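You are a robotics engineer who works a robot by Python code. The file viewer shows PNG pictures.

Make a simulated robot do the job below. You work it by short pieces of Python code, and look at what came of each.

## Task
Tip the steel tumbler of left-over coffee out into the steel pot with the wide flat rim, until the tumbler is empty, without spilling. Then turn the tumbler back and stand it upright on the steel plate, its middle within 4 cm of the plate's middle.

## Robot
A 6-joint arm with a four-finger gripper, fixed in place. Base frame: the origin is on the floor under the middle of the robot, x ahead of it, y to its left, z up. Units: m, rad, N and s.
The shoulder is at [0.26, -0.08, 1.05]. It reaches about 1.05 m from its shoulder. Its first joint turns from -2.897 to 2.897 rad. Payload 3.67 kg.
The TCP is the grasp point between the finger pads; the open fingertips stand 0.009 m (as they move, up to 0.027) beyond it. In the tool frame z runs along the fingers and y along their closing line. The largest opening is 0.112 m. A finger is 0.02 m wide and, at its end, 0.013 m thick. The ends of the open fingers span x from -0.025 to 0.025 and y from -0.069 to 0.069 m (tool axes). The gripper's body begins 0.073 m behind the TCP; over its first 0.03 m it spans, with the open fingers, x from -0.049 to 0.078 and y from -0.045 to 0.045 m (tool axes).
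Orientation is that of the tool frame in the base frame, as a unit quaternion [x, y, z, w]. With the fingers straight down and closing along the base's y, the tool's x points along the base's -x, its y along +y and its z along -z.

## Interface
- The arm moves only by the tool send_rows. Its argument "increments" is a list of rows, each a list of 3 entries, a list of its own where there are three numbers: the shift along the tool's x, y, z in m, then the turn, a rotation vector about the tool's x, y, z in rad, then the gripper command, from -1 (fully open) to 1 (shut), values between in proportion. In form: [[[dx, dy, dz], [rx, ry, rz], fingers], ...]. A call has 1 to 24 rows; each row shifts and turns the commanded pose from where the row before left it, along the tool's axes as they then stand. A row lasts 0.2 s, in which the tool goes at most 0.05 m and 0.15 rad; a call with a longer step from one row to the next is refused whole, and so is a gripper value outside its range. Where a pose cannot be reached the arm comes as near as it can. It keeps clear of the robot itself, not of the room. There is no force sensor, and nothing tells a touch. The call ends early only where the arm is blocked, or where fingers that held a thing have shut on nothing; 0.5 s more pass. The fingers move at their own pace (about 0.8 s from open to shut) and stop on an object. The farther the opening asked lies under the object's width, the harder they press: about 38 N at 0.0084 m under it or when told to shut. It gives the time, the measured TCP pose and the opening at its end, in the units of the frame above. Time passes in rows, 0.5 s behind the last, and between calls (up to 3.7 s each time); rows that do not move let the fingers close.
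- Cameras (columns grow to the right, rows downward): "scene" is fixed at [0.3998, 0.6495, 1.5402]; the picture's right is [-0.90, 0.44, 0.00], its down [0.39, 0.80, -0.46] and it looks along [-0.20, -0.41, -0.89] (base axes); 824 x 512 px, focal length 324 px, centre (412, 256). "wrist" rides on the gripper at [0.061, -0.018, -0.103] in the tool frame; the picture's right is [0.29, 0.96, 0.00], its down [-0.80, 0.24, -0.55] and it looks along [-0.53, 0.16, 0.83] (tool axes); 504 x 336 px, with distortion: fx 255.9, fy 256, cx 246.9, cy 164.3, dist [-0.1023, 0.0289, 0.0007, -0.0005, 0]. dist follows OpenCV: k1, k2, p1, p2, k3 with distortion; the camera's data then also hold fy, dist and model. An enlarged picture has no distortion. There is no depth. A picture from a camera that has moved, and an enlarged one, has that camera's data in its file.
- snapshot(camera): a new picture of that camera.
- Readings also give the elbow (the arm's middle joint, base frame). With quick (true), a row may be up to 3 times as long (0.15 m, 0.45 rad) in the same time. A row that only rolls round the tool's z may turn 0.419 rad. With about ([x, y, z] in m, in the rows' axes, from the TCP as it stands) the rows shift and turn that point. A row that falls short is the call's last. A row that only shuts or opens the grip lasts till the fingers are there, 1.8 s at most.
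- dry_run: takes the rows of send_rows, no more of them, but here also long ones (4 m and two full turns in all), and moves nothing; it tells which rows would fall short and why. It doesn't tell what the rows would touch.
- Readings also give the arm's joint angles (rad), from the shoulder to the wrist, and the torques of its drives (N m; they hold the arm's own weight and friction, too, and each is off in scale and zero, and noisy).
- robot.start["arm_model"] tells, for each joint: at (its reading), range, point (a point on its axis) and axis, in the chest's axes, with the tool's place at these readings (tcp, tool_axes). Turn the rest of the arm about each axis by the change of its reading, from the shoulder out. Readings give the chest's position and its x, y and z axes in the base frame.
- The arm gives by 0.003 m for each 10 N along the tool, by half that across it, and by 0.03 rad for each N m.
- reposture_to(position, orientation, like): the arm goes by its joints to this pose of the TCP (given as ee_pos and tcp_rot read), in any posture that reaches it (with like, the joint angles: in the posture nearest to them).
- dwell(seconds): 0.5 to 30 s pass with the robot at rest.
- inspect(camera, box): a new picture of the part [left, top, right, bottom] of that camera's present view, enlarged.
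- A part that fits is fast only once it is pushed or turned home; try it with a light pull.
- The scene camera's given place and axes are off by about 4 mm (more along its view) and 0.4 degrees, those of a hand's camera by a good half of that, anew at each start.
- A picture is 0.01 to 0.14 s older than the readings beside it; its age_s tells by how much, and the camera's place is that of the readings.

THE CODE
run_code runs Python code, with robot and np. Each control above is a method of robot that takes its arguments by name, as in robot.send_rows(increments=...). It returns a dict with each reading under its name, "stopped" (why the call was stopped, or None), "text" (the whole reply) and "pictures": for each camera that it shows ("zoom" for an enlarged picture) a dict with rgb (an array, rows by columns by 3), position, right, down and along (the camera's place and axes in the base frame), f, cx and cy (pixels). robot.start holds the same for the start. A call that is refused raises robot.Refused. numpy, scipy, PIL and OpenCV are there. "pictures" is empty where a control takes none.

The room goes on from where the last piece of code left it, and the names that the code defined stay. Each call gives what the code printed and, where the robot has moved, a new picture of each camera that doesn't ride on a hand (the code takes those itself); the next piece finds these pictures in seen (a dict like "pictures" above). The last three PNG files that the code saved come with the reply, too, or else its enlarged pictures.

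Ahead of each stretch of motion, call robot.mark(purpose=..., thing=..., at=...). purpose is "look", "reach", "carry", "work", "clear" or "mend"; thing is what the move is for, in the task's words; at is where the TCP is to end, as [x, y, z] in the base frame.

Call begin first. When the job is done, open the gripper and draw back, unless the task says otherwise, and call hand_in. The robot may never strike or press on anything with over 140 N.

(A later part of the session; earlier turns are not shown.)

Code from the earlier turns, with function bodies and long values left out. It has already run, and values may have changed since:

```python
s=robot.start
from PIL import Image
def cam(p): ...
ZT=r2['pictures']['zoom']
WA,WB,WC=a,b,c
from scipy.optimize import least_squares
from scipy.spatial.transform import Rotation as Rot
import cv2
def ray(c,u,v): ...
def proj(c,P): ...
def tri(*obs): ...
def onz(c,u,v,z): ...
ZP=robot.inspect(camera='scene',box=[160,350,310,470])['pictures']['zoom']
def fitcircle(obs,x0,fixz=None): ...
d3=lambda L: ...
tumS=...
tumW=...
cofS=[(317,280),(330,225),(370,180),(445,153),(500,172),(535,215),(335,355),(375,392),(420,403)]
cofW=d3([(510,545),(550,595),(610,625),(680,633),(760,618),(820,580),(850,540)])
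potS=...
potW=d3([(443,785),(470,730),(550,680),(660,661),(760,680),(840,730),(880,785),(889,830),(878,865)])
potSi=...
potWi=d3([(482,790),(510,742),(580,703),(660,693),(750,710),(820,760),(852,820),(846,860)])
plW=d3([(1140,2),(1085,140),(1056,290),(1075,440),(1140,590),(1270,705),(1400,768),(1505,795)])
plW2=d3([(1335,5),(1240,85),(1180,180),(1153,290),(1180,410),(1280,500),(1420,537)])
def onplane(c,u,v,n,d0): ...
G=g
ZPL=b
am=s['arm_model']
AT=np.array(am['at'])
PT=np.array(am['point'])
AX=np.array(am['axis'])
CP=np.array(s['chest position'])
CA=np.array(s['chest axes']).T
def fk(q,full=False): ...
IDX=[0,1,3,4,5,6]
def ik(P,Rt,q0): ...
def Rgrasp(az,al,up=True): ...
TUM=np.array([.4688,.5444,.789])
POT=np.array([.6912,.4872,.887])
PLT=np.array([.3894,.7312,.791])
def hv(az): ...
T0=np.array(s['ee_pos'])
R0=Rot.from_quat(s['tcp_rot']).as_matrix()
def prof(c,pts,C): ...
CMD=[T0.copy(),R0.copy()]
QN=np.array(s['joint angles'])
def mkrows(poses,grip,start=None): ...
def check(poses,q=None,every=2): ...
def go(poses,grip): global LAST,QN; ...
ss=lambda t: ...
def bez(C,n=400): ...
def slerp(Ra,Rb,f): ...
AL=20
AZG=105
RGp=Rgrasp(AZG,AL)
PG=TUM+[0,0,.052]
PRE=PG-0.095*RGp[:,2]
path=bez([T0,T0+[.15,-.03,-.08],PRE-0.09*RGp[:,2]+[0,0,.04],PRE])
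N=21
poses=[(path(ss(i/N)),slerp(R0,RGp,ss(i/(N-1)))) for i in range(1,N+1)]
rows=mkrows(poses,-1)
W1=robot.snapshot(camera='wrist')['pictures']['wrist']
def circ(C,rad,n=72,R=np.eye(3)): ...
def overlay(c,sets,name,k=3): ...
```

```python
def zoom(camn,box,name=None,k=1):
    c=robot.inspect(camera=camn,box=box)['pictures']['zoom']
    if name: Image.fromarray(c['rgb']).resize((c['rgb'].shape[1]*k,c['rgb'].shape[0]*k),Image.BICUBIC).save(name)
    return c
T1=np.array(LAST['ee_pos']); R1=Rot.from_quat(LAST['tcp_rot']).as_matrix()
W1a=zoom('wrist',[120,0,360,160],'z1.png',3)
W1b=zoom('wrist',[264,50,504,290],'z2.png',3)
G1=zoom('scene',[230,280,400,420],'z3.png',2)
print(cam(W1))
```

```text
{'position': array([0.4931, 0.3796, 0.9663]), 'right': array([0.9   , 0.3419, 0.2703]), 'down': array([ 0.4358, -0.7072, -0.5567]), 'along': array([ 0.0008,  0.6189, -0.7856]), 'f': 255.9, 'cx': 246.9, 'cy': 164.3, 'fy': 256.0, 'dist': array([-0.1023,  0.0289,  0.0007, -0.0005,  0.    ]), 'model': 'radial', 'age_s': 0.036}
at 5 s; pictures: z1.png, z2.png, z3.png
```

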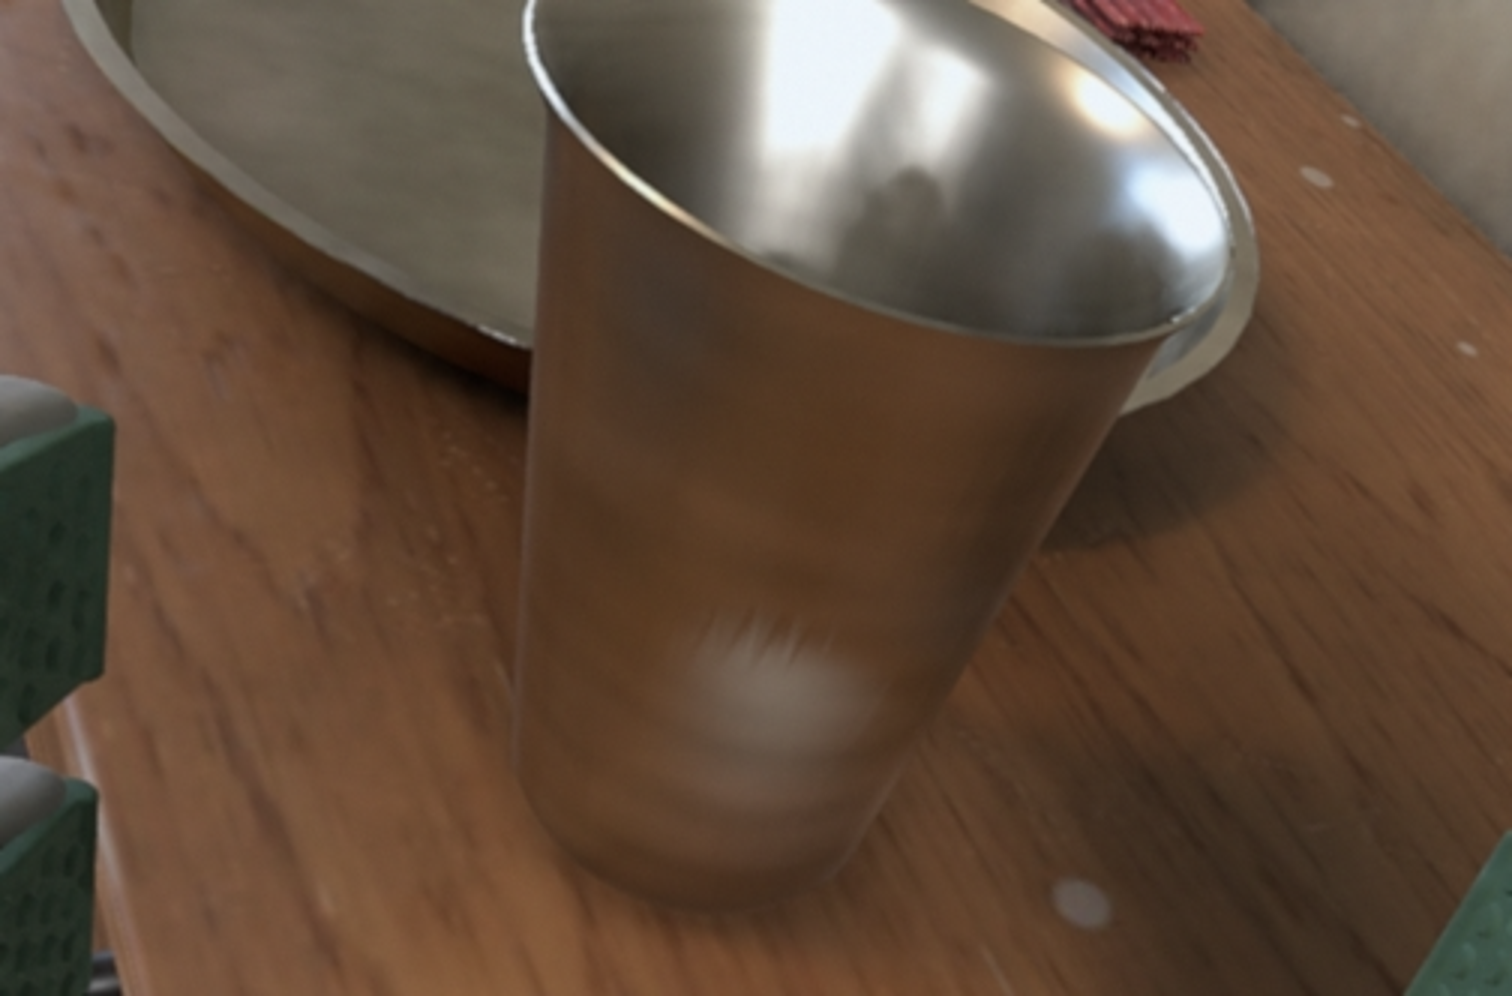

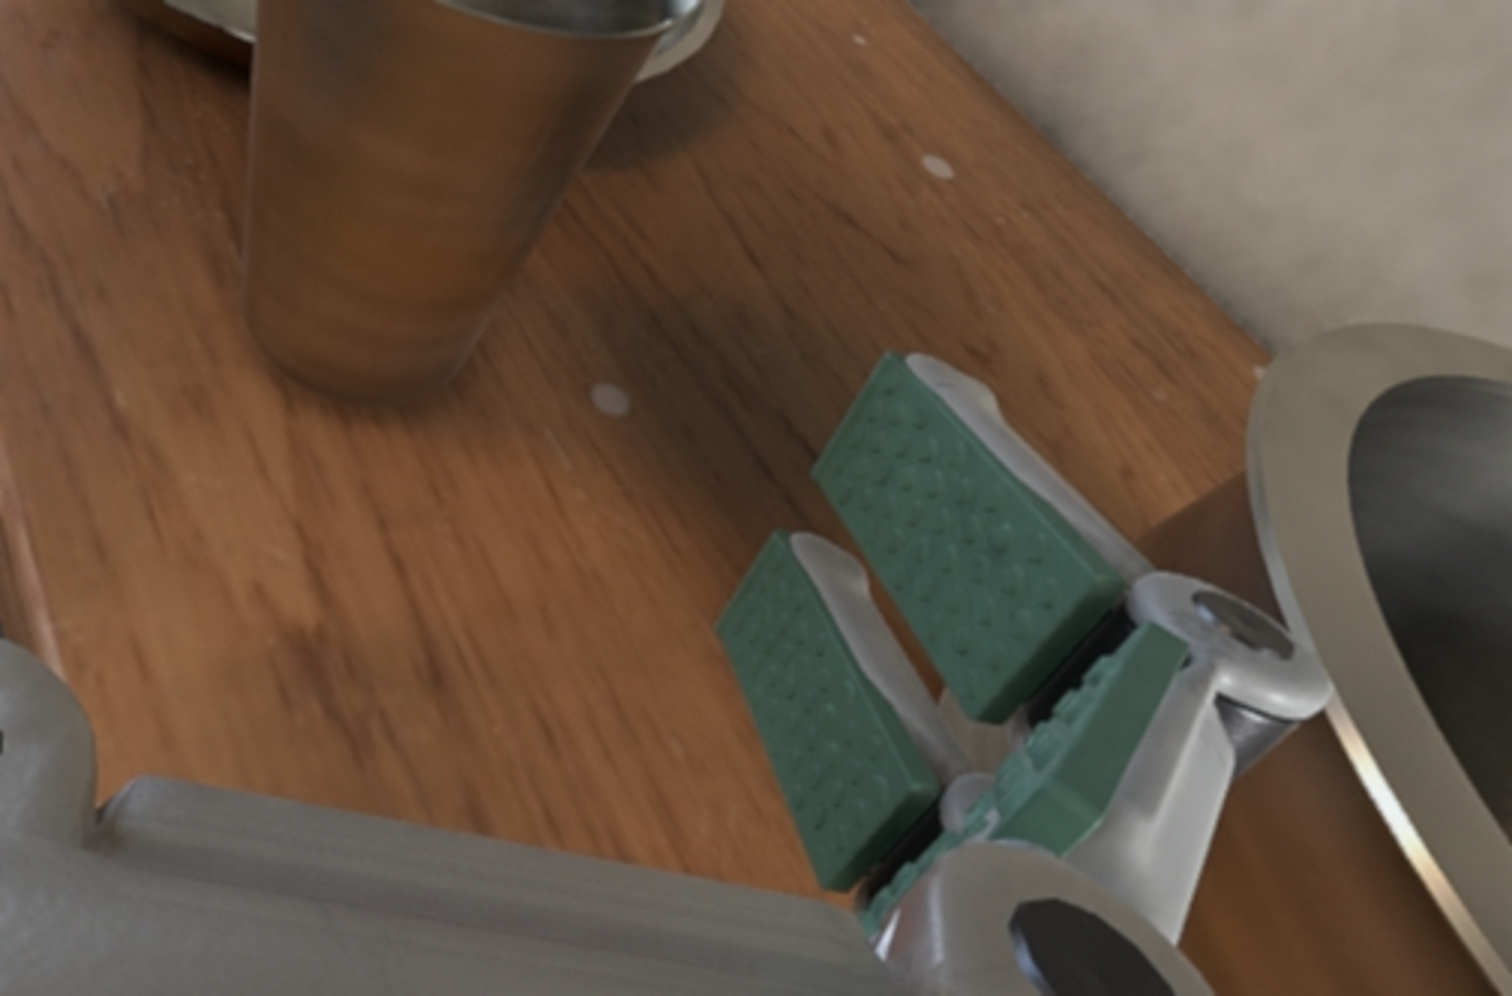

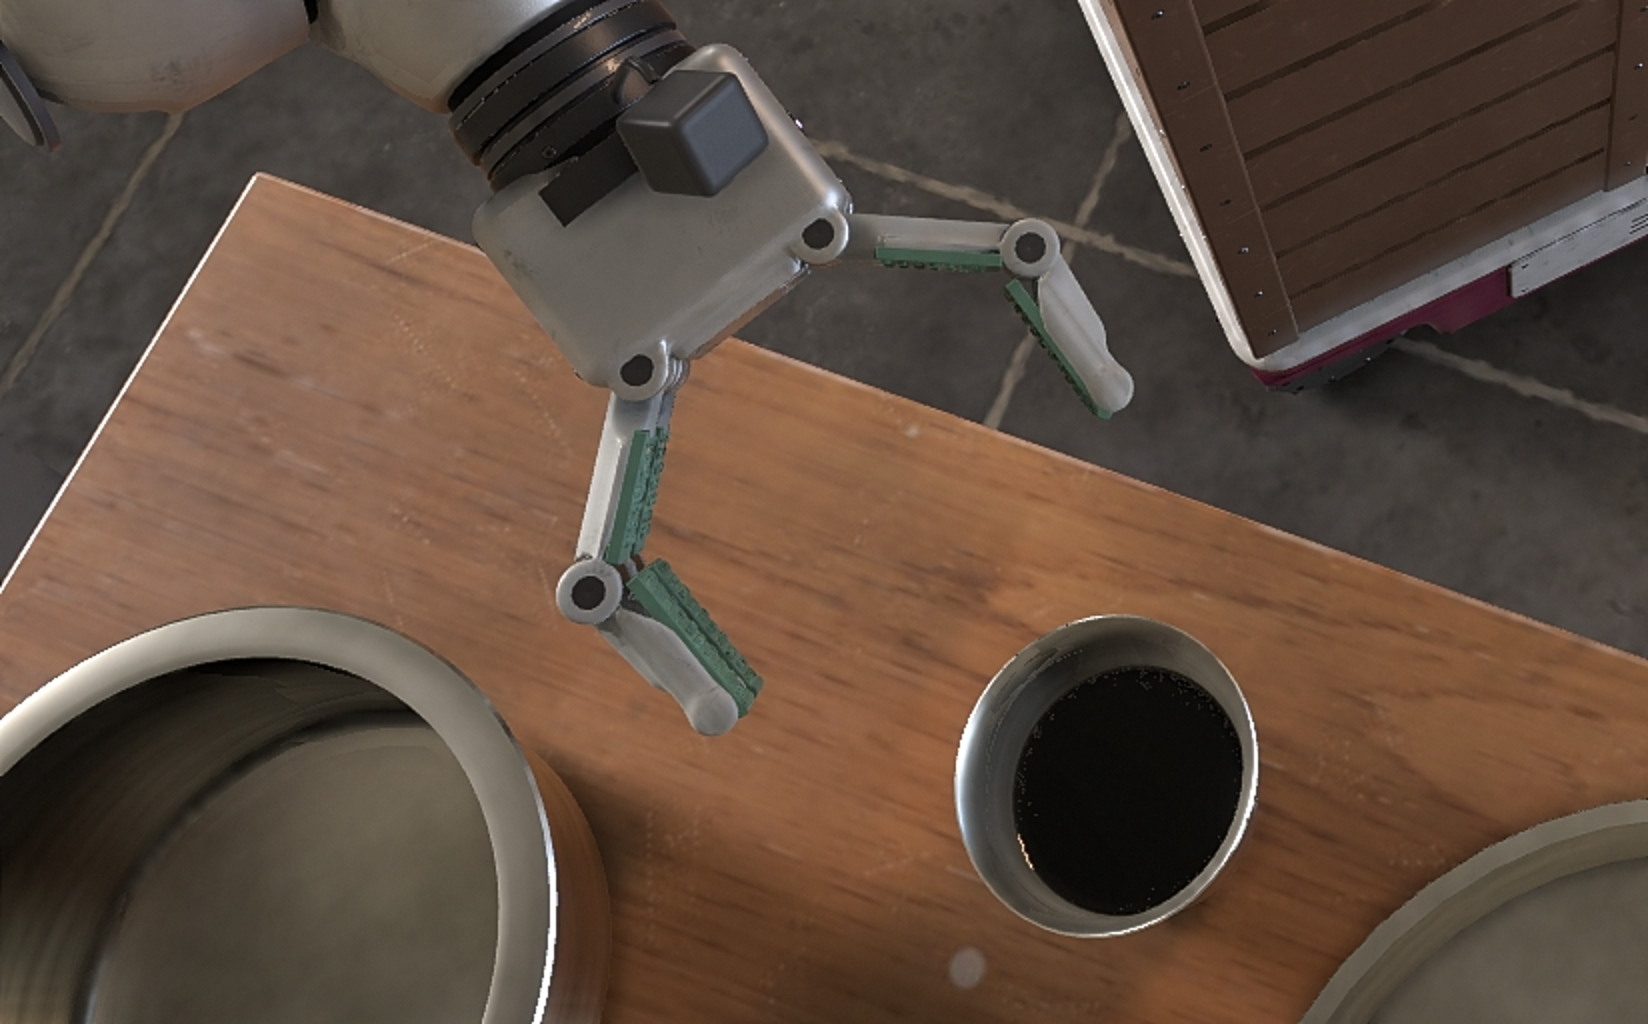

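```python
dk=lambda L,k:[(u/k,v/k) for u,v in L]
def adj(c,x,Rtool=None):
    c=dict(c)
    if Rtool is None: dR=Rot.from_rotvec(x[3:6]).as_matrix(); dp=x[0:3]
    else: dR=Rot.from_rotvec(Rtool@x[9:12]).as_matrix(); dp=Rtool@x[6:9]
    c['position']=c['position']+dp
    for k in ('right','down','along'): c[k]=dR@c[k]
    return c
names=['zt','cx','cy','d1x','d1y','d2x','d2y','d3x','d3y','tx','ty','tz','tr','px','py','pz','pr','pzi','pri','lx','ly','lz','lr','kx','ky','kz','vx','vy','vz','cz','cr','d4x','d4y']
v0=[.795,.665,.231,.52,.56,.58,.74,.51,.39,.4688,.5444,.9,.0385,.691,.487,.89,.089,.89,.075,.389,.731,.82,.1335,.027,.07,-.036,.03,.028,-.072,.86,.031,.52,.81]
def bres(x,show=False):
    V=dict(zip(names,x[12:])); out=list(x[0:3]/.004)+list(x[3:6]/.006)+list(x[6:9]/.002)+list(x[9:12]/.0035)
    S=lambda c:adj(c,x); A=lambda c:adj(c,x,R0); B=lambda c:adj(c,x,R1)
    def pt(c,uv,P,sig=.001,n=''):
        e=(proj(c,P)[0]-uv)/c['f']/sig; out.extend(e)
        if show: print(n,e.round(1))
    def ci(c,pts,C,rad,sig=.001,n=''):
        Q=proj(c,circ(C,rad,360)); ok=((circ(C,rad,360)-c['position'])@c['along'])>0.02; es=[]
        for uv in pts:
            D=np.linalg.norm(Q-uv,axis=1); D[~ok]=1e9; i=D.argmin(); t=Q[(i+1)%360]-Q[i-1]; t/=np.linalg.norm(t)
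            e=uv-Q[i]; es.append((e[0]*t[1]-e[1]*t[0])/c['f']/sig)
        out.extend(es)
        if show: print(n,np.round(es,1))
    z=V['zt']
    P=[V['cx'],V['cy'],z]; pt(S(G1),(257/2,173/2),P,n='corner'); pt(A(WB),(104/3,471/3),P,.002)
    P=[V['d1x'],V['d1y'],z]; pt(S(G1),(966/2,968/2),P,n='d1'); pt(B(W1a),(1082/3,904/3),P,.002)
    P=[V['d2x'],V['d2y'],z]; pt(A(WB),(1296/3,661/3),P,.002,n='d2'); pt(B(W1b),(938/3,167/3),P,.002)
    P=[V['d3x'],V['d3y'],z]; pt(A(WB),(599/3,258/3),P,.002,n='d3'); pt(S(G1),(911/2,430/2),P)
    P=[V['d4x'],V['d4y'],z]; pt(A(WB),(1480/3,637/3),P,.002,n='d4'); pt(B(W1b),(860/3,40/3),P,.002)
    C=[V['tx'],V['ty'],V['tz']]
    ci(S(ZT),tumS,C,V['tr'],n='tum'); ci(A(WA),tumW,C,V['tr'],.002)
    ci(B(W1a),dk([(523,25),(545,103),(625,184),(740,257),(900,321),(1070,348),(1180,328),(1234,250),(1200,160),(1100,72),(980,6)],3),C,V['tr'],.003)
    C=[V['tx'],V['ty'],V['cz']]; ci(S(ZT),cofS,C,V['cr'],n='cof'); ci(A(WA),cofW,C,V['cr'],.002)
    C=[V['px'],V['py'],V['pz']]
    ci(S(ZP),potS,C,V['pr'],n='pot'); ci(A(WB),potW,C,V['pr'],.002)
    ci(B(W1b),dk([(1500,347),(1380,323),(1290,350),(1248,440),(1275,590),(1330,720),(1410,870),(1495,992)],3),C,V['pr'],.006)
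    C=[V['px'],V['py'],V['pzi']]
    ci(S(ZP),potSi,C,V['pri'],n='poti'); ci(A(WB),potWi,C,V['pri'],.002)
    ci(B(W1b),dk([(1505,384),(1440,375),(1375,400),(1347,480),(1370,600),(1430,730),(1505,845)],3),C,V['pri'],.004)
    C=[V['lx'],V['ly'],V['lz']]
    ci(S(ZPL),[(143,370),(160,250),(230,137),(310,85),(400,68),(490,90),(570,150),(635,250),(657,370),(640,490),(165,490)],C,V['lr'],.0015,n='plate'); ci(A(WA),plW,C,V['lr'],.002); ci(A(WB),plW2,C,V['lr'],.002)
    ci(B(W1a),dk([(62,5),(115,92),(200,172),(300,241),(420,305),(520,349),(1130,412),(1215,368),(1259,270),(1230,170),(1160,85),(1065,5)],3),C,V['lr'],.003)
    for sg,uvS,uvW,k in [(1,(588,593),(1343,602),'k'),(-1,(1030,247),(55,264),'k'),(1,(637,371),(1243,865),'v'),(-1,(817,233),(328,708),'v')]:
        P=T1+R1@[V[k+'x'],sg*V[k+'y'],V[k+'z']]
        pt(S(G1),np.array(uvS)/2,P,.001,n=k); pt(B(W1),np.array(uvW)/3,P,.008)
    pt(S(G),(408,391),T0+R0@[-V['kx'],V['ky'],V['kz']],.003,n='k0'); pt(S(G),(256,214),T0+R0@[-V['kx'],-V['ky'],V['kz']],.003)
    return np.array(out)
sol=least_squares(bres,np.r_[np.zeros(12),v0],x_scale=.01,loss='soft_l1',diff_step=None)
XB=sol.x; bres(XB,True); V=dict(zip(names,XB[12:])); print(XB[:12].round(4)); print({k:round(float(v),4) for k,v in V.items()})
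C=np.array([V['tx'],V['ty'],V['zt']])
prof(adj(W1a,XB,R1),dk([(546,130),(533,330),(522,550),(514,730),(1160,350),(1050,535),(960,685),(870,830)],3),C)
for uv in dk([(560,840),(620,890),(710,912),(800,895)],3): print(np.linalg.norm((onz(adj(W1a,XB,R1),*uv,V['zt'])-C)[:2]))
```

```text
corner [ 0.  -0.1]
 [0.1 0.1]
d1 [0.2 0.2]
 [-0.   0.2]
d2 [-0.2 -0.1]
 [ 0.1 -0.1]
d3 [0.1 0. ]
 [-0. -0.]
d4 [-0.1 -0.1]
 [ 0.1 -0.1]
tum [ 0.4  0.7 -0.2 -0.1  0.   0.4  1.2  0.5 -0.3 -0.4  1.   0.3 -0.1  0.8]
 [-0.3 -0.5 -0.6 -0.9 -0.1  0.2 -0.1 -0.5 -0.4 -0.   0.4  0.6]
 [ 0.2 -0.9 -0.4 -0.2 -0.2 -0.1  0.1 -0.2 -1.5 -1.  -0.5]
cof [ 0.4 -0.5  0.4 -0.4  0.   0.6 -0.1 -0.3 -0. ]
 [ 0.1 -0.   0.1  0.3  0.1 -0.1 -0.4]
pot [ 0.2  0.7 -1.1  1.  -0.2  0.1  1.8  0.9  0.1 -1.  -1.3  0.6  0.1 -0.7]
 [-0.9 -0.5 -0.2 -1.  -0.8  0.5  0.4 -0.5 -0.5]
 [-0.9 -0.6  0.3  0.4  0.5  0.3 -0.5 -0.1]
poti [ 0.2 -0.5 -0.  -0.8  0.3  0.1 -0.4 -0.2  0.3  0.9  1.1  0.2 -0.1]
 [0.6 0.5 0.1 0.  0.  1.6 0.7 0. ]
 [-0.4 -0.9 -0.1  0.3 -0.6 -1.  -0.3]
plate [ 0.5 -0.3  0.3  1.1  0.4 -0.2 -0.2 -1.6  0.3  1.1  0.2]
 [-0.2  0.8  0.5  0.3 -1.2 -0.6 -0.3  0. ]
 [-0.1  0.2  1.   0.5 -1.2 -0.6  0. ]
 [ 0.1 -0.7 -0.6 -0.4 -0.2 -0.5  0.4  0.1  0.2 -0.6 -0.3 -0.4]
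k [0.1 0.2]
 [0.9 0.2]
k [-0.2  0.3]
 [0.1 0.4]
v [-0.2 -0.5]
 [-0.4  0.2]
v [-0.2  0.3]
 [-0.4 -0.5]
k0 [-0.1  0.3]
 [-0.1  0.3]
[-0.0011 -0.0003 -0.0033 -0.0006  0.0043 -0.006   0.0003  0.0017  0.0011
 -0.0006 -0.0004  0.0004]
{'zt': 0.7999, 'cx': 0.653, 'cy': 0.2361, 'd1x': 0.5277, 'd1y': 0.5586, 'd2x': 0.6155, 'd2y': 0.7475, 'd3x': 0.491, 'd3y': 0.4094, 'tx': 0.4634, 'ty': 0.5445, 'tz': 0.8998, 'tr': 0.038, 'px': 0.6811, 'py': 0.4878, 'pz': 0.8931, 'pr': 0.0872, 'pzi': 0.8949, 'pri': 0.0741, 'lx': 0.3848, 'ly': 0.7294, 'lz': 0.8208, 'lr': 0.1325, 'kx': 0.0268, 'ky': 0.0686, 'kz': -0.0385, 'vx': 0.0271, 'vy': 0.0277, 'vz': -0.0764, 'cz': 0.8607, 'cr': 0.0307, 'd4x': 0.5784, 'd4y': 0.8192}
  z 0.8899 r 0.0344
  z 0.8678 r 0.0329
  z 0.8368 r 0.0303
  z 0.8038 r 0.0275
  z 0.8911 r 0.0349
  z 0.8655 r 0.0331
  z 0.8394 r 0.0312
  z 0.8075 r 0.0285
0.0246036110047892
0.02530024684545483
0.02509662230702178
0.02568647229808987
at 5 s; pictures: none, as the robot has not moved
```

```python
TUM=np.array([V['tx'],V['ty'],.800]); POT=np.array([V['px'],V['py'],.894]); PLT=np.array([V['lx'],V['ly'],.800])
PG=TUM+[0,0,.049]-0.003*RGp[:,2]+np.array([.0008,.001,0])
g_of=lambda w:1-2*w/.112
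path=bez([CMD[0],CMD[0]+(PG-0.095*RGp[:,2]-CMD[0])+0.03*RGp[:,2],PG-0.03*RGp[:,2],PG]); N=7
poses=[(path(ss(i/N)),RGp) for i in range(1,N+1)]+[(PG,RGp)]*4
grip=[-1,-1,-1,-1,g_of(.104),g_of(.094),g_of(.084),g_of(.074),g_of(.066),g_of(.058),1]
robot.mark(purpose='reach',thing='steel tumbler',at=PG.tolist())
r=go(poses,grip)
def wrist():
    return adj(robot.snapshot(camera='wrist')['pictures']['wrist'],XB,Rot.from_quat(LAST['tcp_rot']).as_matrix())
W2=wrist(); T2=np.array(LAST['ee_pos']); R2=Rot.from_quat(LAST['tcp_rot']).as_matrix()
overlay(W2,[circ(TUM+[0,0,.1],.038),circ(TUM,.026),circ([PLT[0],PLT[1],.821],.1325)],'w1.png',2)
G2=adj(zoom('scene',[270,320,410,430]),XB)
overlay(G2,[circ(TUM+[0,0,.1],.038)],'z1.png',2)
```

```text
clock: 8.7
ee_pos: [0.4656, 0.5428, 0.8511]
tcp_rot: [0.497, 0.65, 0.348, -0.458]
width: 0.0658
joint angles: [-0.93, 0.887, 0.0, 1.852, 2.066, 0.998, 0.377]
joint torques: [3.6, -32.85, 2.15, -6.34, 0.74, 0.86, -0.17]
elbow: [0.4715, 0.2018, 1.2862]
joints allow a turn about the tool's z of: [2.618, -3.316]
chest position: [0.262, 0.0013, 1.0483]
chest axes: [[1.0, 0.0, -0.0013], [0.0, 1.0, -0.001], [0.0013, 0.001, 1.0]]
stopped None err mm [0.7 0.  1.1] rot [0.0029 0.0037 0.0054]
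at 9 s; pictures: scene, w1.png, z1.png
```

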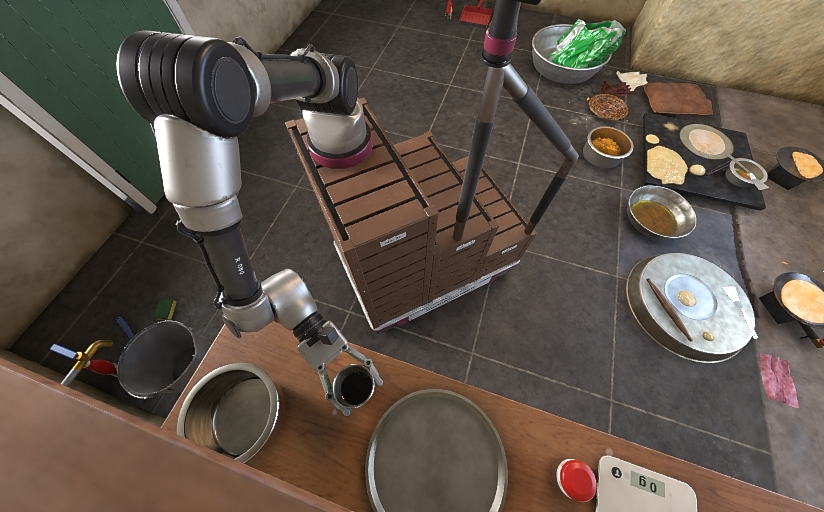

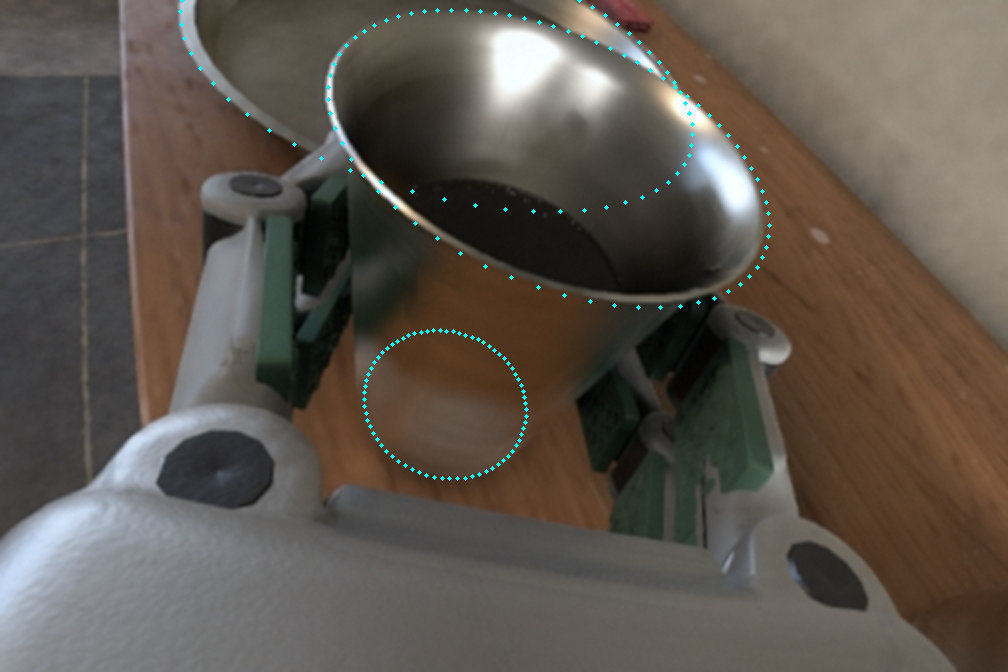

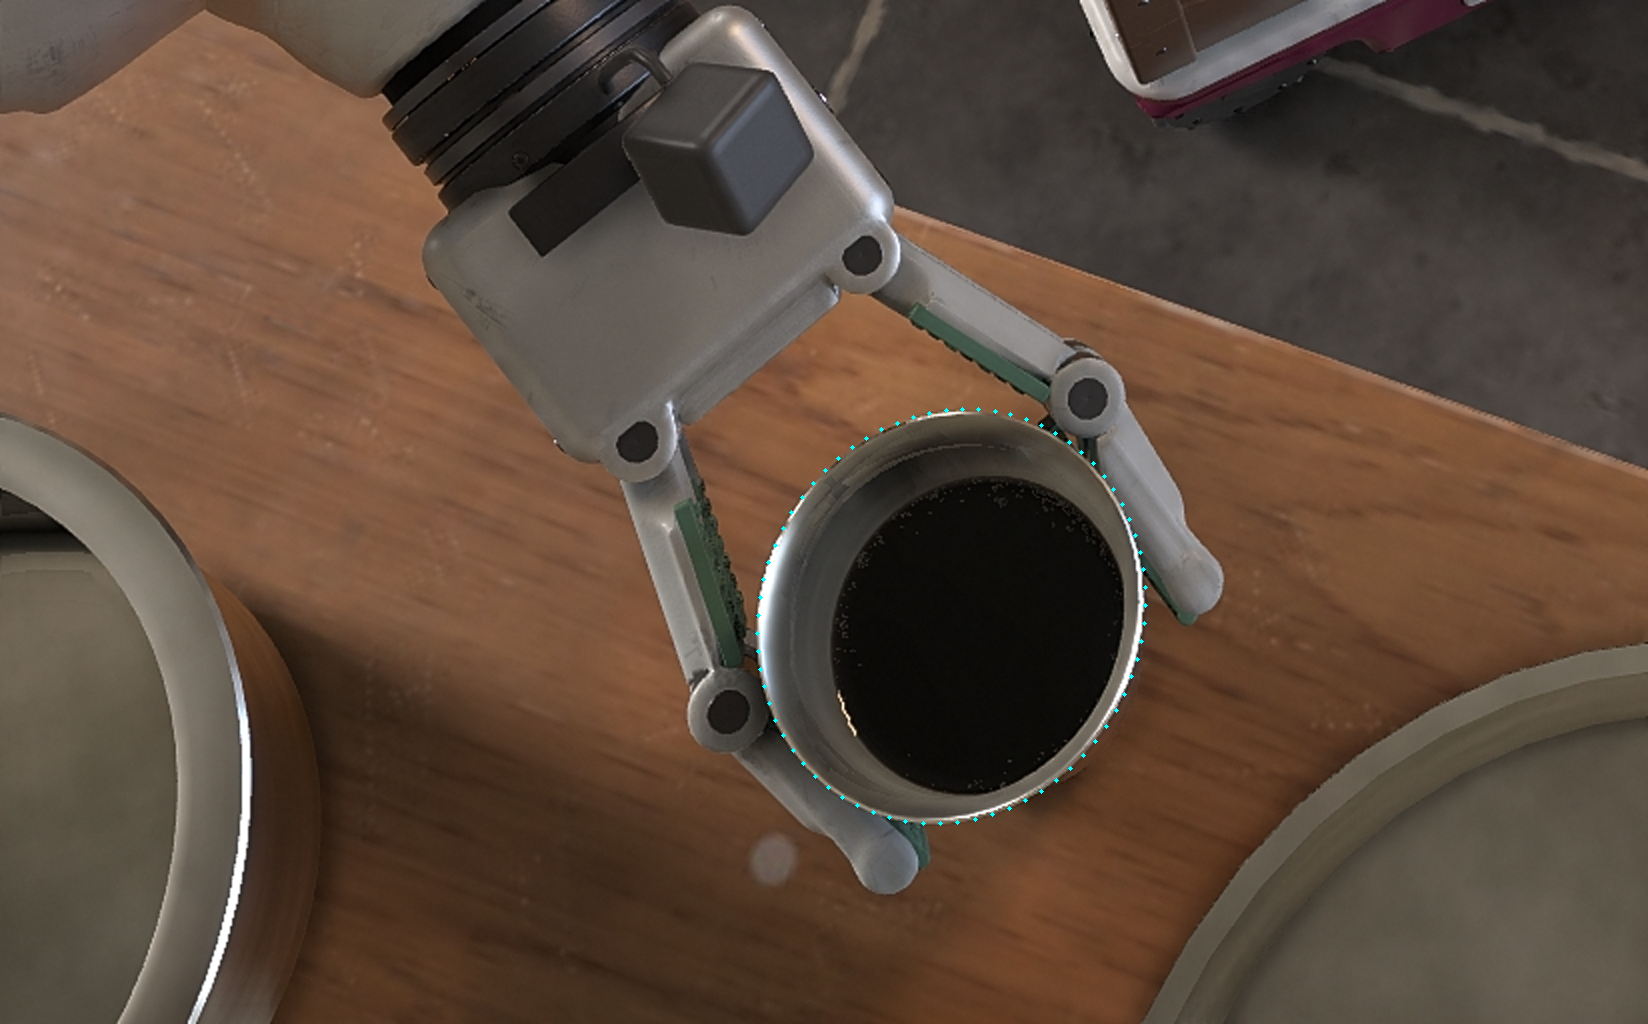

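```python
Bt=R2.T@(TUM-T2); At=R2.T@np.array([0,0,1.]); print(Bt,At)
Yt=np.array([0,1.,0]); Yt=Yt-At*(Yt@At); Yt/=np.linalg.norm(Yt); Ft=np.cross(At,Yt)   # right, forward, up of the tumbler in the tool frame
Mt=np.stack([Yt,Ft,At],1)
rin=lambda h:np.interp(h,[.001,.005,.09,.1],[.024,.027,.0335,.0375])
gx,gy,gz=np.meshgrid(np.arange(-.04,.04,.001),np.arange(-.04,.04,.001),np.arange(.0015,.1,.001))
m=np.hypot(gx,gy)<rin(gz); vx,vz=gx[m],gz[m]; print('vol',(vz<.0607).sum()/1000)
for th in range(40,100,5):
    t=np.radians(th); print(th,((vz-.1)*np.cos(t)-(vx-.0375)*np.sin(t)<0).sum()/1000,end='; ')
def box(x,y,z,st=.005):
    return np.stack(np.meshgrid(*[np.linspace(a,b,max(2,int((b-a)/st)+1)) for a,b in (x,y,z)]),-1).reshape(-1,3)
hand=[box((-.028,.028),(.033,.048),(-.02,.026)),box((-.028,.028),(-.048,-.033),(-.02,.026)),box((-.028,.028),(.033,.054),(-.035,-.014)),box((-.028,.028),(-.054,-.033),(-.035,-.014)),
 box((-.028,.028),(.025,.05),(-.075,-.03)),box((-.028,.028),(-.05,-.025),(-.075,-.03)),box((-.049,.04),(-.046,.046),(-.14,-.073),.008),box((.04,.09),(-.045,.012),(-.135,-.09),.008)]
hand+=[circ([0,0,z],.05,36) for z in np.arange(-.29,-.13,.01)]
hand=np.vstack(hand)
tumb=np.vstack([circ([0,0,h],rin(h)+.001,36) for h in np.linspace(0,.1,21)])@Mt.T+Bt
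def potdist(X):
    rr=np.hypot(X[:,0]-POT[0],X[:,1]-POT[1]); dz=np.maximum(X[:,2]-.895,0); dr=np.maximum(np.maximum(rr-.0875,.073-rr),0)
    return np.hypot(dz,dr).min()
def clear(p,R): return round(potdist(hand@R.T+p),3),round(potdist(tumb@R.T+p),3),round((hand@R.T+p)[:,2].min(),3),round((hand@R.T+p)[:,2].max(),3)
def Rtum(az,th):
    Mw=np.stack([hv(az-90),hv(az),[0,0,1.]],1)
    return Rot.from_rotvec(hv(az)*np.radians(th)).as_matrix()@Mw@Mt.T
LIPt=Bt+Mt@[.038,0,.1]
AZP=100
from scipy.interpolate import PchipInterpolator as PC
lipd=PC([0,30,48,70,90,120],[-.05,-.028,-.018,-.016,-.014,-.012]); liph=PC([0,30,48,70,90,120],[.125,.092,.068,.045,.030,.028])
def pourpose(th):
    R=Rtum(AZP,th); L=POT+hv(AZP-90)*lipd(th)+[0,0,liph(th)]
    return L-R@LIPt,R
print()
for th in (0,15,30,40,48,55,62,70,80,90,100,110,120):
    p,R=pourpose(th); print(th,p.round(3),clear(p,R))
Pe,Re=pourpose(30); N=18
path=bez([CMD[0],CMD[0]+[0,0,.09],Pe+[-.12,.045,.0],Pe])
carry=[]
for i in range(1,N+1):
    f=ss(i/N); th=30*ss((i/N-.42)/.58)
    Rz=slerp(CMD[1],Rtum(AZP,0),ss((i/N-.12)/.88))
    carry.append((path(f),Rot.from_rotvec(hv(AZP)*np.radians(th)).as_matrix()@Rz))
for p,R in carry: print(p.round(3),clear(p,R))
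q=check(carry,every=4); check([pourpose(t) for t in range(30,121,10)],q,3)
print(robot.dry_run(increments=mkrows(carry+[pourpose(t) for t in (45,60,75,90,105,120)],1))['text'])
```

```text
[-0.04732785 -0.0015416   0.01941108] [ 0.94095726 -0.00285093 -0.33851338]
vol 157.868
40 184.484; 45 168.098; 50 145.87; 55 121.618; 60 93.354; 65 65.041; 70 39.747; 75 18.991; 80 4.224; 85 0.0; 90 0.0; 95 0.0; 
0 [0.596 0.471 0.97 ] (np.float64(0.044), np.float64(0.024), np.float64(0.935), np.float64(1.115))
15 [0.597 0.471 0.966] (np.float64(0.029), np.float64(0.015), np.float64(0.919), np.float64(1.108))
30 [0.599 0.471 0.962] (np.float64(0.017), np.float64(0.011), np.float64(0.907), np.float64(1.097))
40 [0.602 0.472 0.958] (np.float64(0.008), np.float64(0.011), np.float64(0.901), np.float64(1.087))
48 [0.604 0.472 0.956] (np.float64(0.002), np.float64(0.013), np.float64(0.897), np.float64(1.077))
55 [0.605 0.472 0.956] (np.float64(0.001), np.float64(0.018), np.float64(0.896), np.float64(1.067))
62 [0.606 0.472 0.956] (np.float64(0.002), np.float64(0.022), np.float64(0.897), np.float64(1.056))
70 [0.608 0.473 0.956] (np.float64(0.003), np.float64(0.026), np.float64(0.898), np.float64(1.043))
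80 [0.613 0.473 0.957] (np.float64(0.005), np.float64(0.03), np.float64(0.9), np.float64(1.024))
90 [0.62  0.475 0.96 ] (np.float64(0.011), np.float64(0.036), np.float64(0.906), np.float64(1.014))
100 [0.627 0.476 0.967] (np.float64(0.014), np.float64(0.045), np.float64(0.9), np.float64(1.024))
110 [0.636 0.478 0.973] (np.float64(0.01), np.float64(0.053), np.float64(0.89), np.float64(1.031))
120 [0.646 0.479 0.978] (np.float64(0.006), np.float64(0.058), np.float64(0.879), np.float64(1.037))
[0.465 0.543 0.852] (np.float64(0.059), np.float64(0.1), np.float64(0.817), np.float64(0.998))
[0.465 0.543 0.858] (np.float64(0.06), np.float64(0.101), np.float64(0.823), np.float64(1.004))
[0.465 0.542 0.867] (np.float64(0.06), np.float64(0.102), np.float64(0.832), np.float64(1.013))
[0.466 0.542 0.878] (np.float64(0.06), np.float64(0.104), np.float64(0.843), np.float64(1.025))
[0.467 0.54  0.892] (np.float64(0.059), np.float64(0.104), np.float64(0.857), np.float64(1.039))
[0.47  0.537 0.908] (np.float64(0.058), np.float64(0.102), np.float64(0.873), np.float64(1.054))
[0.475 0.533 0.924] (np.float64(0.057), np.float64(0.096), np.float64(0.888), np.float64(1.07))
[0.484 0.525 0.937] (np.float64(0.053), np.float64(0.087), np.float64(0.902), np.float64(1.083))
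[0.498 0.517 0.947] (np.float64(0.049), np.float64(0.074), np.float64(0.911), np.float64(1.093))
[0.513 0.508 0.954] (np.float64(0.041), np.float64(0.06), np.float64(0.915), np.float64(1.098))
[0.529 0.5   0.957] (np.float64(0.035), np.float64(0.047), np.float64(0.916), np.float64(1.101))
[0.545 0.493 0.96 ] (np.float64(0.026), np.float64(0.036), np.float64(0.915), np.float64(1.102))
[0.559 0.487 0.961] (np.float64(0.019), np.float64(0.026), np.float64(0.914), np.float64(1.101))
[0.572 0.481 0.961] (np.float64(0.017), np.float64(0.019), np.float64(0.912), np.float64(1.1))
[0.583 0.477 0.962] (np.float64(0.015), np.float64(0.015), np.float64(0.91), np.float64(1.099))
[0.592 0.474 0.962] (np.float64(0.015), np.float64(0.012), np.float64(0.909), np.float64(1.098))
[0.597 0.472 0.962] (np.float64(0.016), np.float64(0.011), np.float64(0.908), np.float64(1.097))
[0.599 0.471 0.962] (np.float64(0.017), np.float64(0.011), np.float64(0.907), np.float64(1.097))
0 [0.465 0.543 0.852] [-0.93  0.89  0.    1.85  2.07  0.99  0.38] dq 0.01 e 0.0
4 [0.467 0.54  0.892] [-0.93  0.8   0.    1.88  2.04  0.96  0.44] dq 0.03 e 0.0
8 [0.498 0.517 0.947] [-0.87  0.67  0.    1.9   1.93  0.94  0.6 ] dq 0.06 e 0.0
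12 [0.559 0.487 0.961] [-0.75  0.69  0.    1.8   1.73  1.04  0.98] dq 0.1 e 0.0
16 [0.597 0.472 0.962] [-0.68  0.74  0.    1.7   1.62  1.13  1.28] dq 0.05 e 0.0
17 [0.599 0.471 0.962] [-0.68  0.74  0.    1.7   1.62  1.14  1.3 ] dq 0.02 e 0.0
0 [0.599 0.471 0.962] [-0.68  0.74  0.    1.7   1.62  1.14  1.3 ] dq 0.0 e 0.0
3 [0.605 0.472 0.956] [-0.65  0.85  0.    1.58  1.59  1.33  1.8 ] dq 0.16 e 0.0
6 [0.62  0.475 0.96 ] [-0.62  0.95  0.    1.48  1.65  1.5   2.28] dq 0.16 e 0.0
9 [0.646 0.479 0.978] [-0.6   1.01  0.    1.42  1.77  1.62  2.78] dq 0.16 e 0.0
every row is in reach
at 9 s; pictures: scene
```

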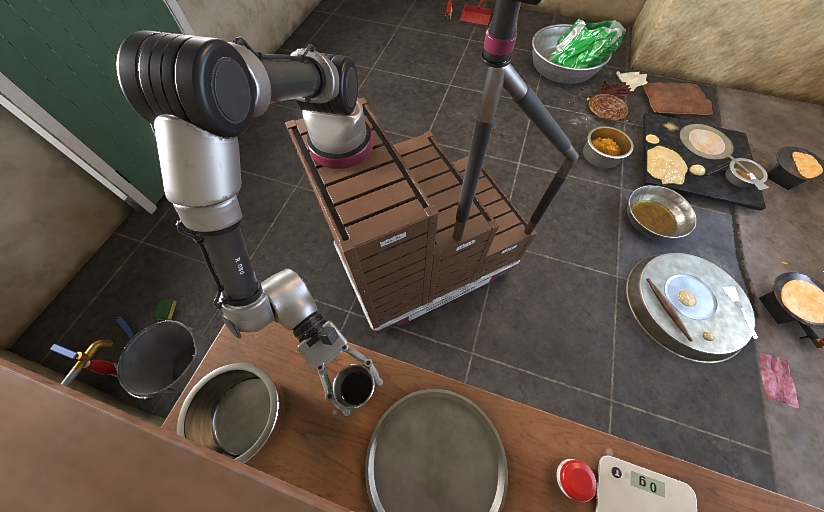

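```python
lipd=PC([0,30,48,70,90,120],[-.055,-.034,-.026,-.025,-.02,-.016]); liph=PC([0,30,48,70,90,120],[.13,.100,.080,.056,.038,.036])
for th in (33,40,48,55,62,70,80,90,100,113):
    p,R=pourpose(th); print(th,p.round(3),np.array(clear(p,R)))
Pe,Re=pourpose(33); N=18
path=bez([CMD[0],CMD[0]+[0,0,.10],Pe+[-.12,.05,.003],Pe])
carry=[]
for i in range(1,N+1):
    f=ss(i/N); th=33*ss((i/N-.42)/.58)
    Rz=slerp(CMD[1],Rtum(AZP,0),ss((i/N-.12)/.88))
    carry.append((path(f),Rot.from_rotvec(hv(AZP)*np.radians(th)).as_matrix()@Rz))
cl=np.array([clear(p,R) for p,R in carry]); print(cl.min(0),cl.max(0))
assert cl[:,:2].min()>.014
robot.mark(purpose='carry',thing='steel tumbler of coffee to the steel pot',at=Pe.tolist())
r=go(carry,1)
def look(box=[170,310,340,470]):
    T=np.array(LAST['ee_pos']); R=Rot.from_quat(LAST['tcp_rot']).as_matrix()
    rim=(circ([0,0,.1],.038)@Mt.T+Bt)@R.T+T
    Wn=wrist(); overlay(Wn,[rim,circ(POT,.074),circ(POT,.087)],'w1.png',2)
    Gn=adj(zoom('scene',box),XB); overlay(Gn,[rim,circ(POT,.074)],'z1.png',2)
    return Wn,Gn
W3,G3=look()
```

```text
33 [0.593 0.47  0.97 ] [0.019 0.022 0.914 1.103]
40 [0.595 0.47  0.969] [0.016 0.024 0.911 1.098]
48 [0.596 0.471 0.968] [0.014 0.028 0.909 1.089]
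55 [0.596 0.471 0.968] [0.013 0.032 0.908 1.079]
62 [0.597 0.471 0.967] [0.015 0.036 0.909 1.068]
70 [0.599 0.471 0.967] [0.014 0.039 0.909 1.054]
80 [0.605 0.472 0.966] [0.015 0.04  0.909 1.033]
90 [0.614 0.474 0.968] [0.019 0.044 0.914 1.022]
100 [0.622 0.475 0.975] [0.022 0.051 0.908 1.032]
113 [0.635 0.477 0.983] [0.016 0.06  0.895 1.041]
[0.019 0.022 0.817 0.998] [0.06  0.105 0.924 1.11 ]
clock: 12.7
ee_pos: [0.5931, 0.4685, 0.9717]
tcp_rot: [0.628, 0.497, 0.176, -0.572]
width: 0.0658
joint angles: [-0.679, 0.717, 0.0, 1.71, 1.609, 1.154, 1.354]
joint torques: [1.8, -35.82, 2.15, -9.05, 1.42, 1.51, -0.26]
elbow: [0.4996, 0.1143, 1.3459]
joints allow a turn about the tool's z of: [1.571, -4.363]
chest position: [0.2623, 0.0011, 1.0482]
chest axes: [[1.0, 0.0, -0.0016], [0.0, 1.0, -0.0009], [0.0016, 0.0009, 1.0]]
stopped None err mm [-0.3 -1.5  2.2] rot [ 0.0015 -0.0037  0.0033]
at 13 s; pictures: scene, w1.png, z1.png
```

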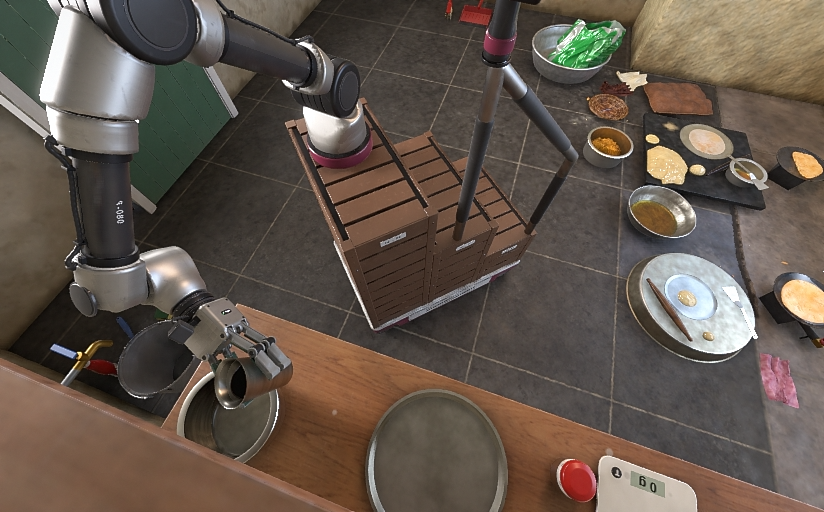

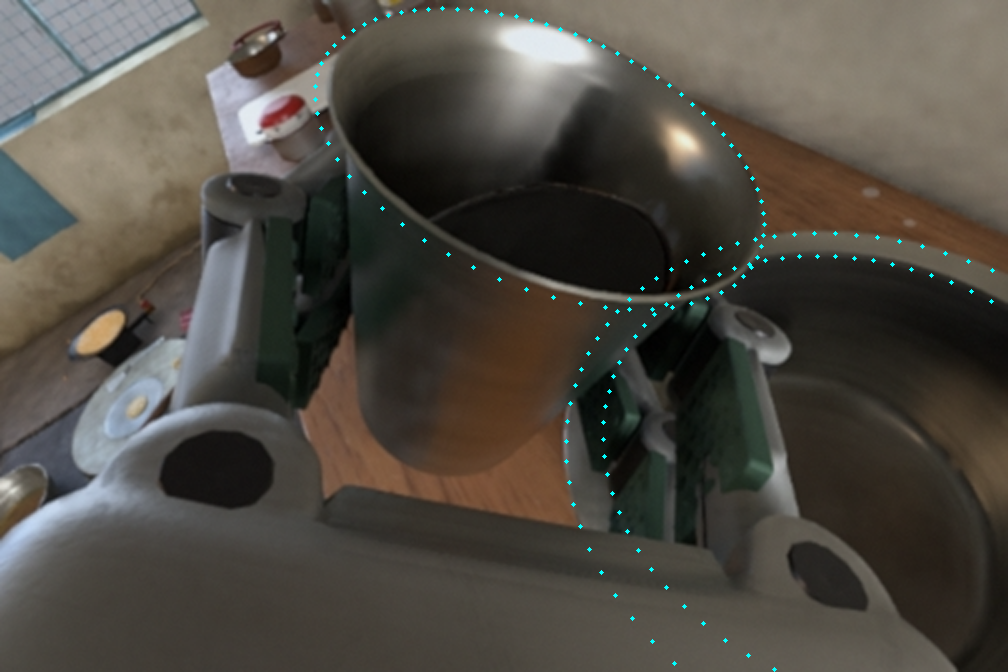

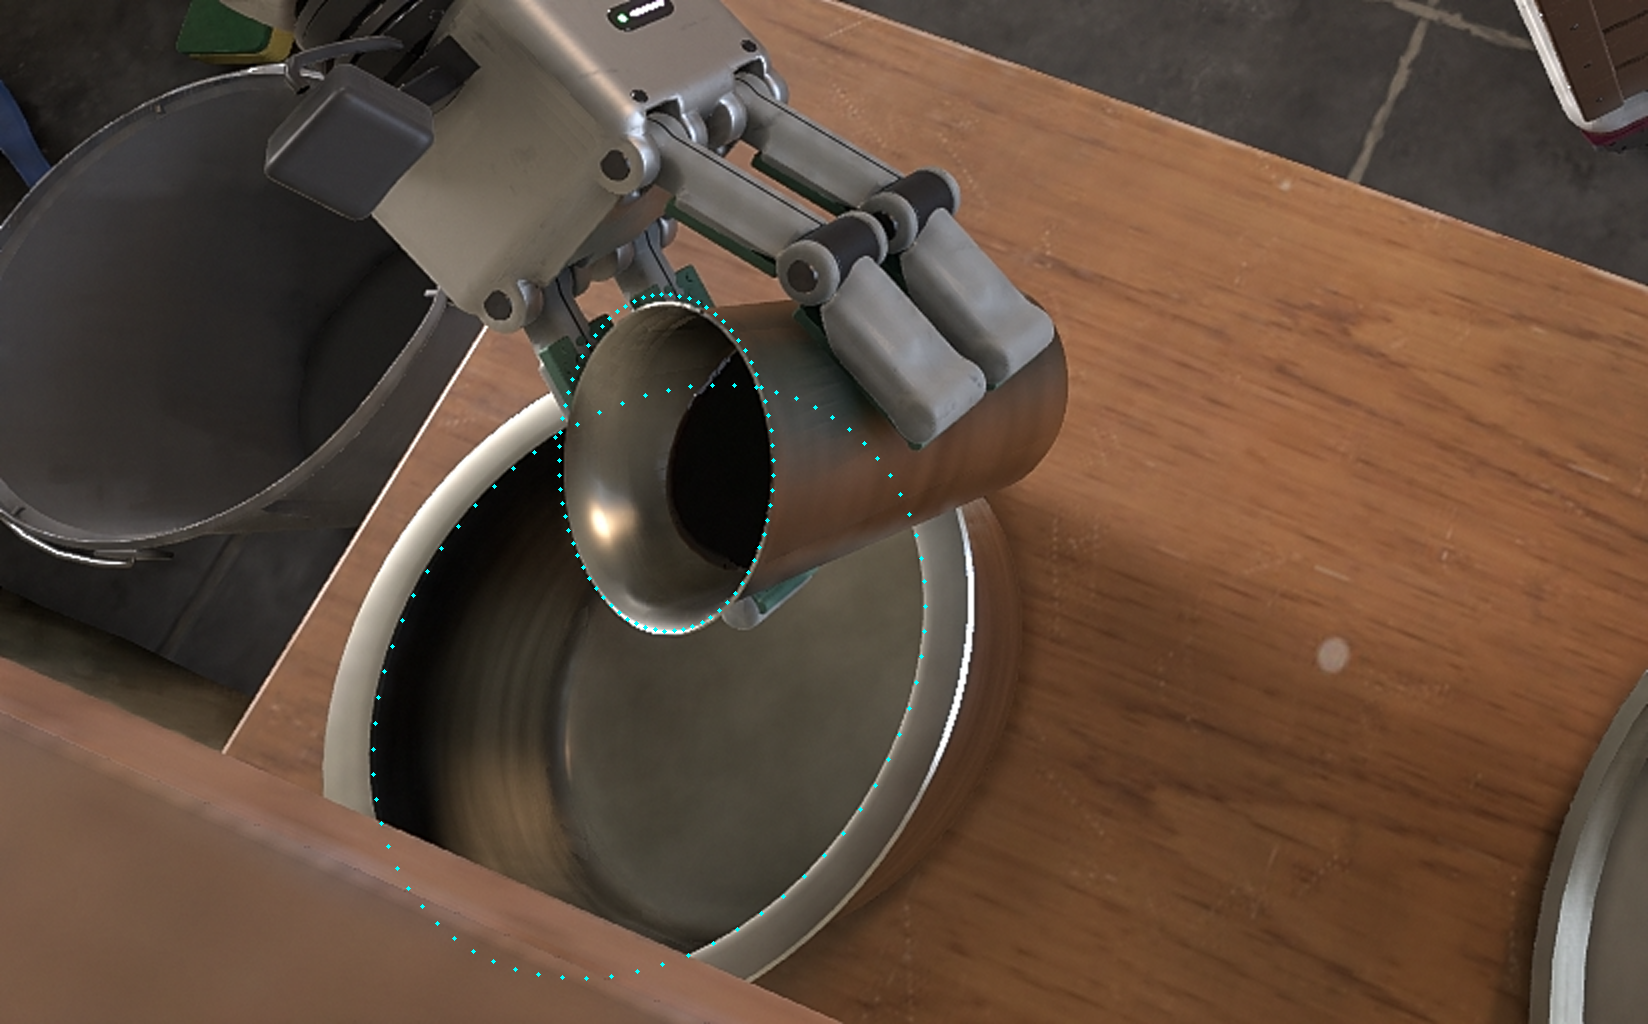

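```python
steps=[2.5,4,4,3.2]+[2.6]*14+[3.5,5,6.5,6.5,5.4,3]
ths=33+np.cumsum(steps); print(ths.round(1))
pour=[pourpose(t) for t in ths]
robot.mark(purpose='work',thing='tip the coffee out of the steel tumbler into the steel pot',at=pour[-1][0].tolist())
r=go(pour,1)
Image.fromarray(wrist()['rgb']).resize((1008,672),Image.BICUBIC).save('w0.png')
r=robot.dwell(seconds=1.5)
W4,G4=look()
```

```text
[ 35.5  39.5  43.5  46.7  49.3  51.9  54.5  57.1  59.7  62.3  64.9  67.5
  70.1  72.7  75.3  77.9  80.5  83.1  86.6  91.6  98.1 104.6 110.  113. ]
clock: 18.5
ee_pos: [0.6347, 0.4751, 0.9839]
tcp_rot: [-0.657, -0.036, 0.319, 0.682]
width: 0.0658
joint angles: [-0.604, 0.967, 0.0, 1.463, 1.742, 1.6, 2.658]
joint torques: [2.02, -39.42, 2.37, -8.64, 1.4, 1.41, -0.19]
elbow: [0.5657, 0.1319, 1.2597]
joints allow a turn about the tool's z of: [0.349, -5.585]
chest position: [0.2624, 0.0011, 1.0482]
chest axes: [[1.0, 0.0, -0.0017], [0.0, 1.0, -0.0009], [0.0017, 0.0009, 1.0]]
stopped None err mm [-0.1 -2.2  1.3] rot [ 0.0007  0.0004 -0.0017]
at 21 s; pictures: scene, w0.png, w1.png, z1.png
```

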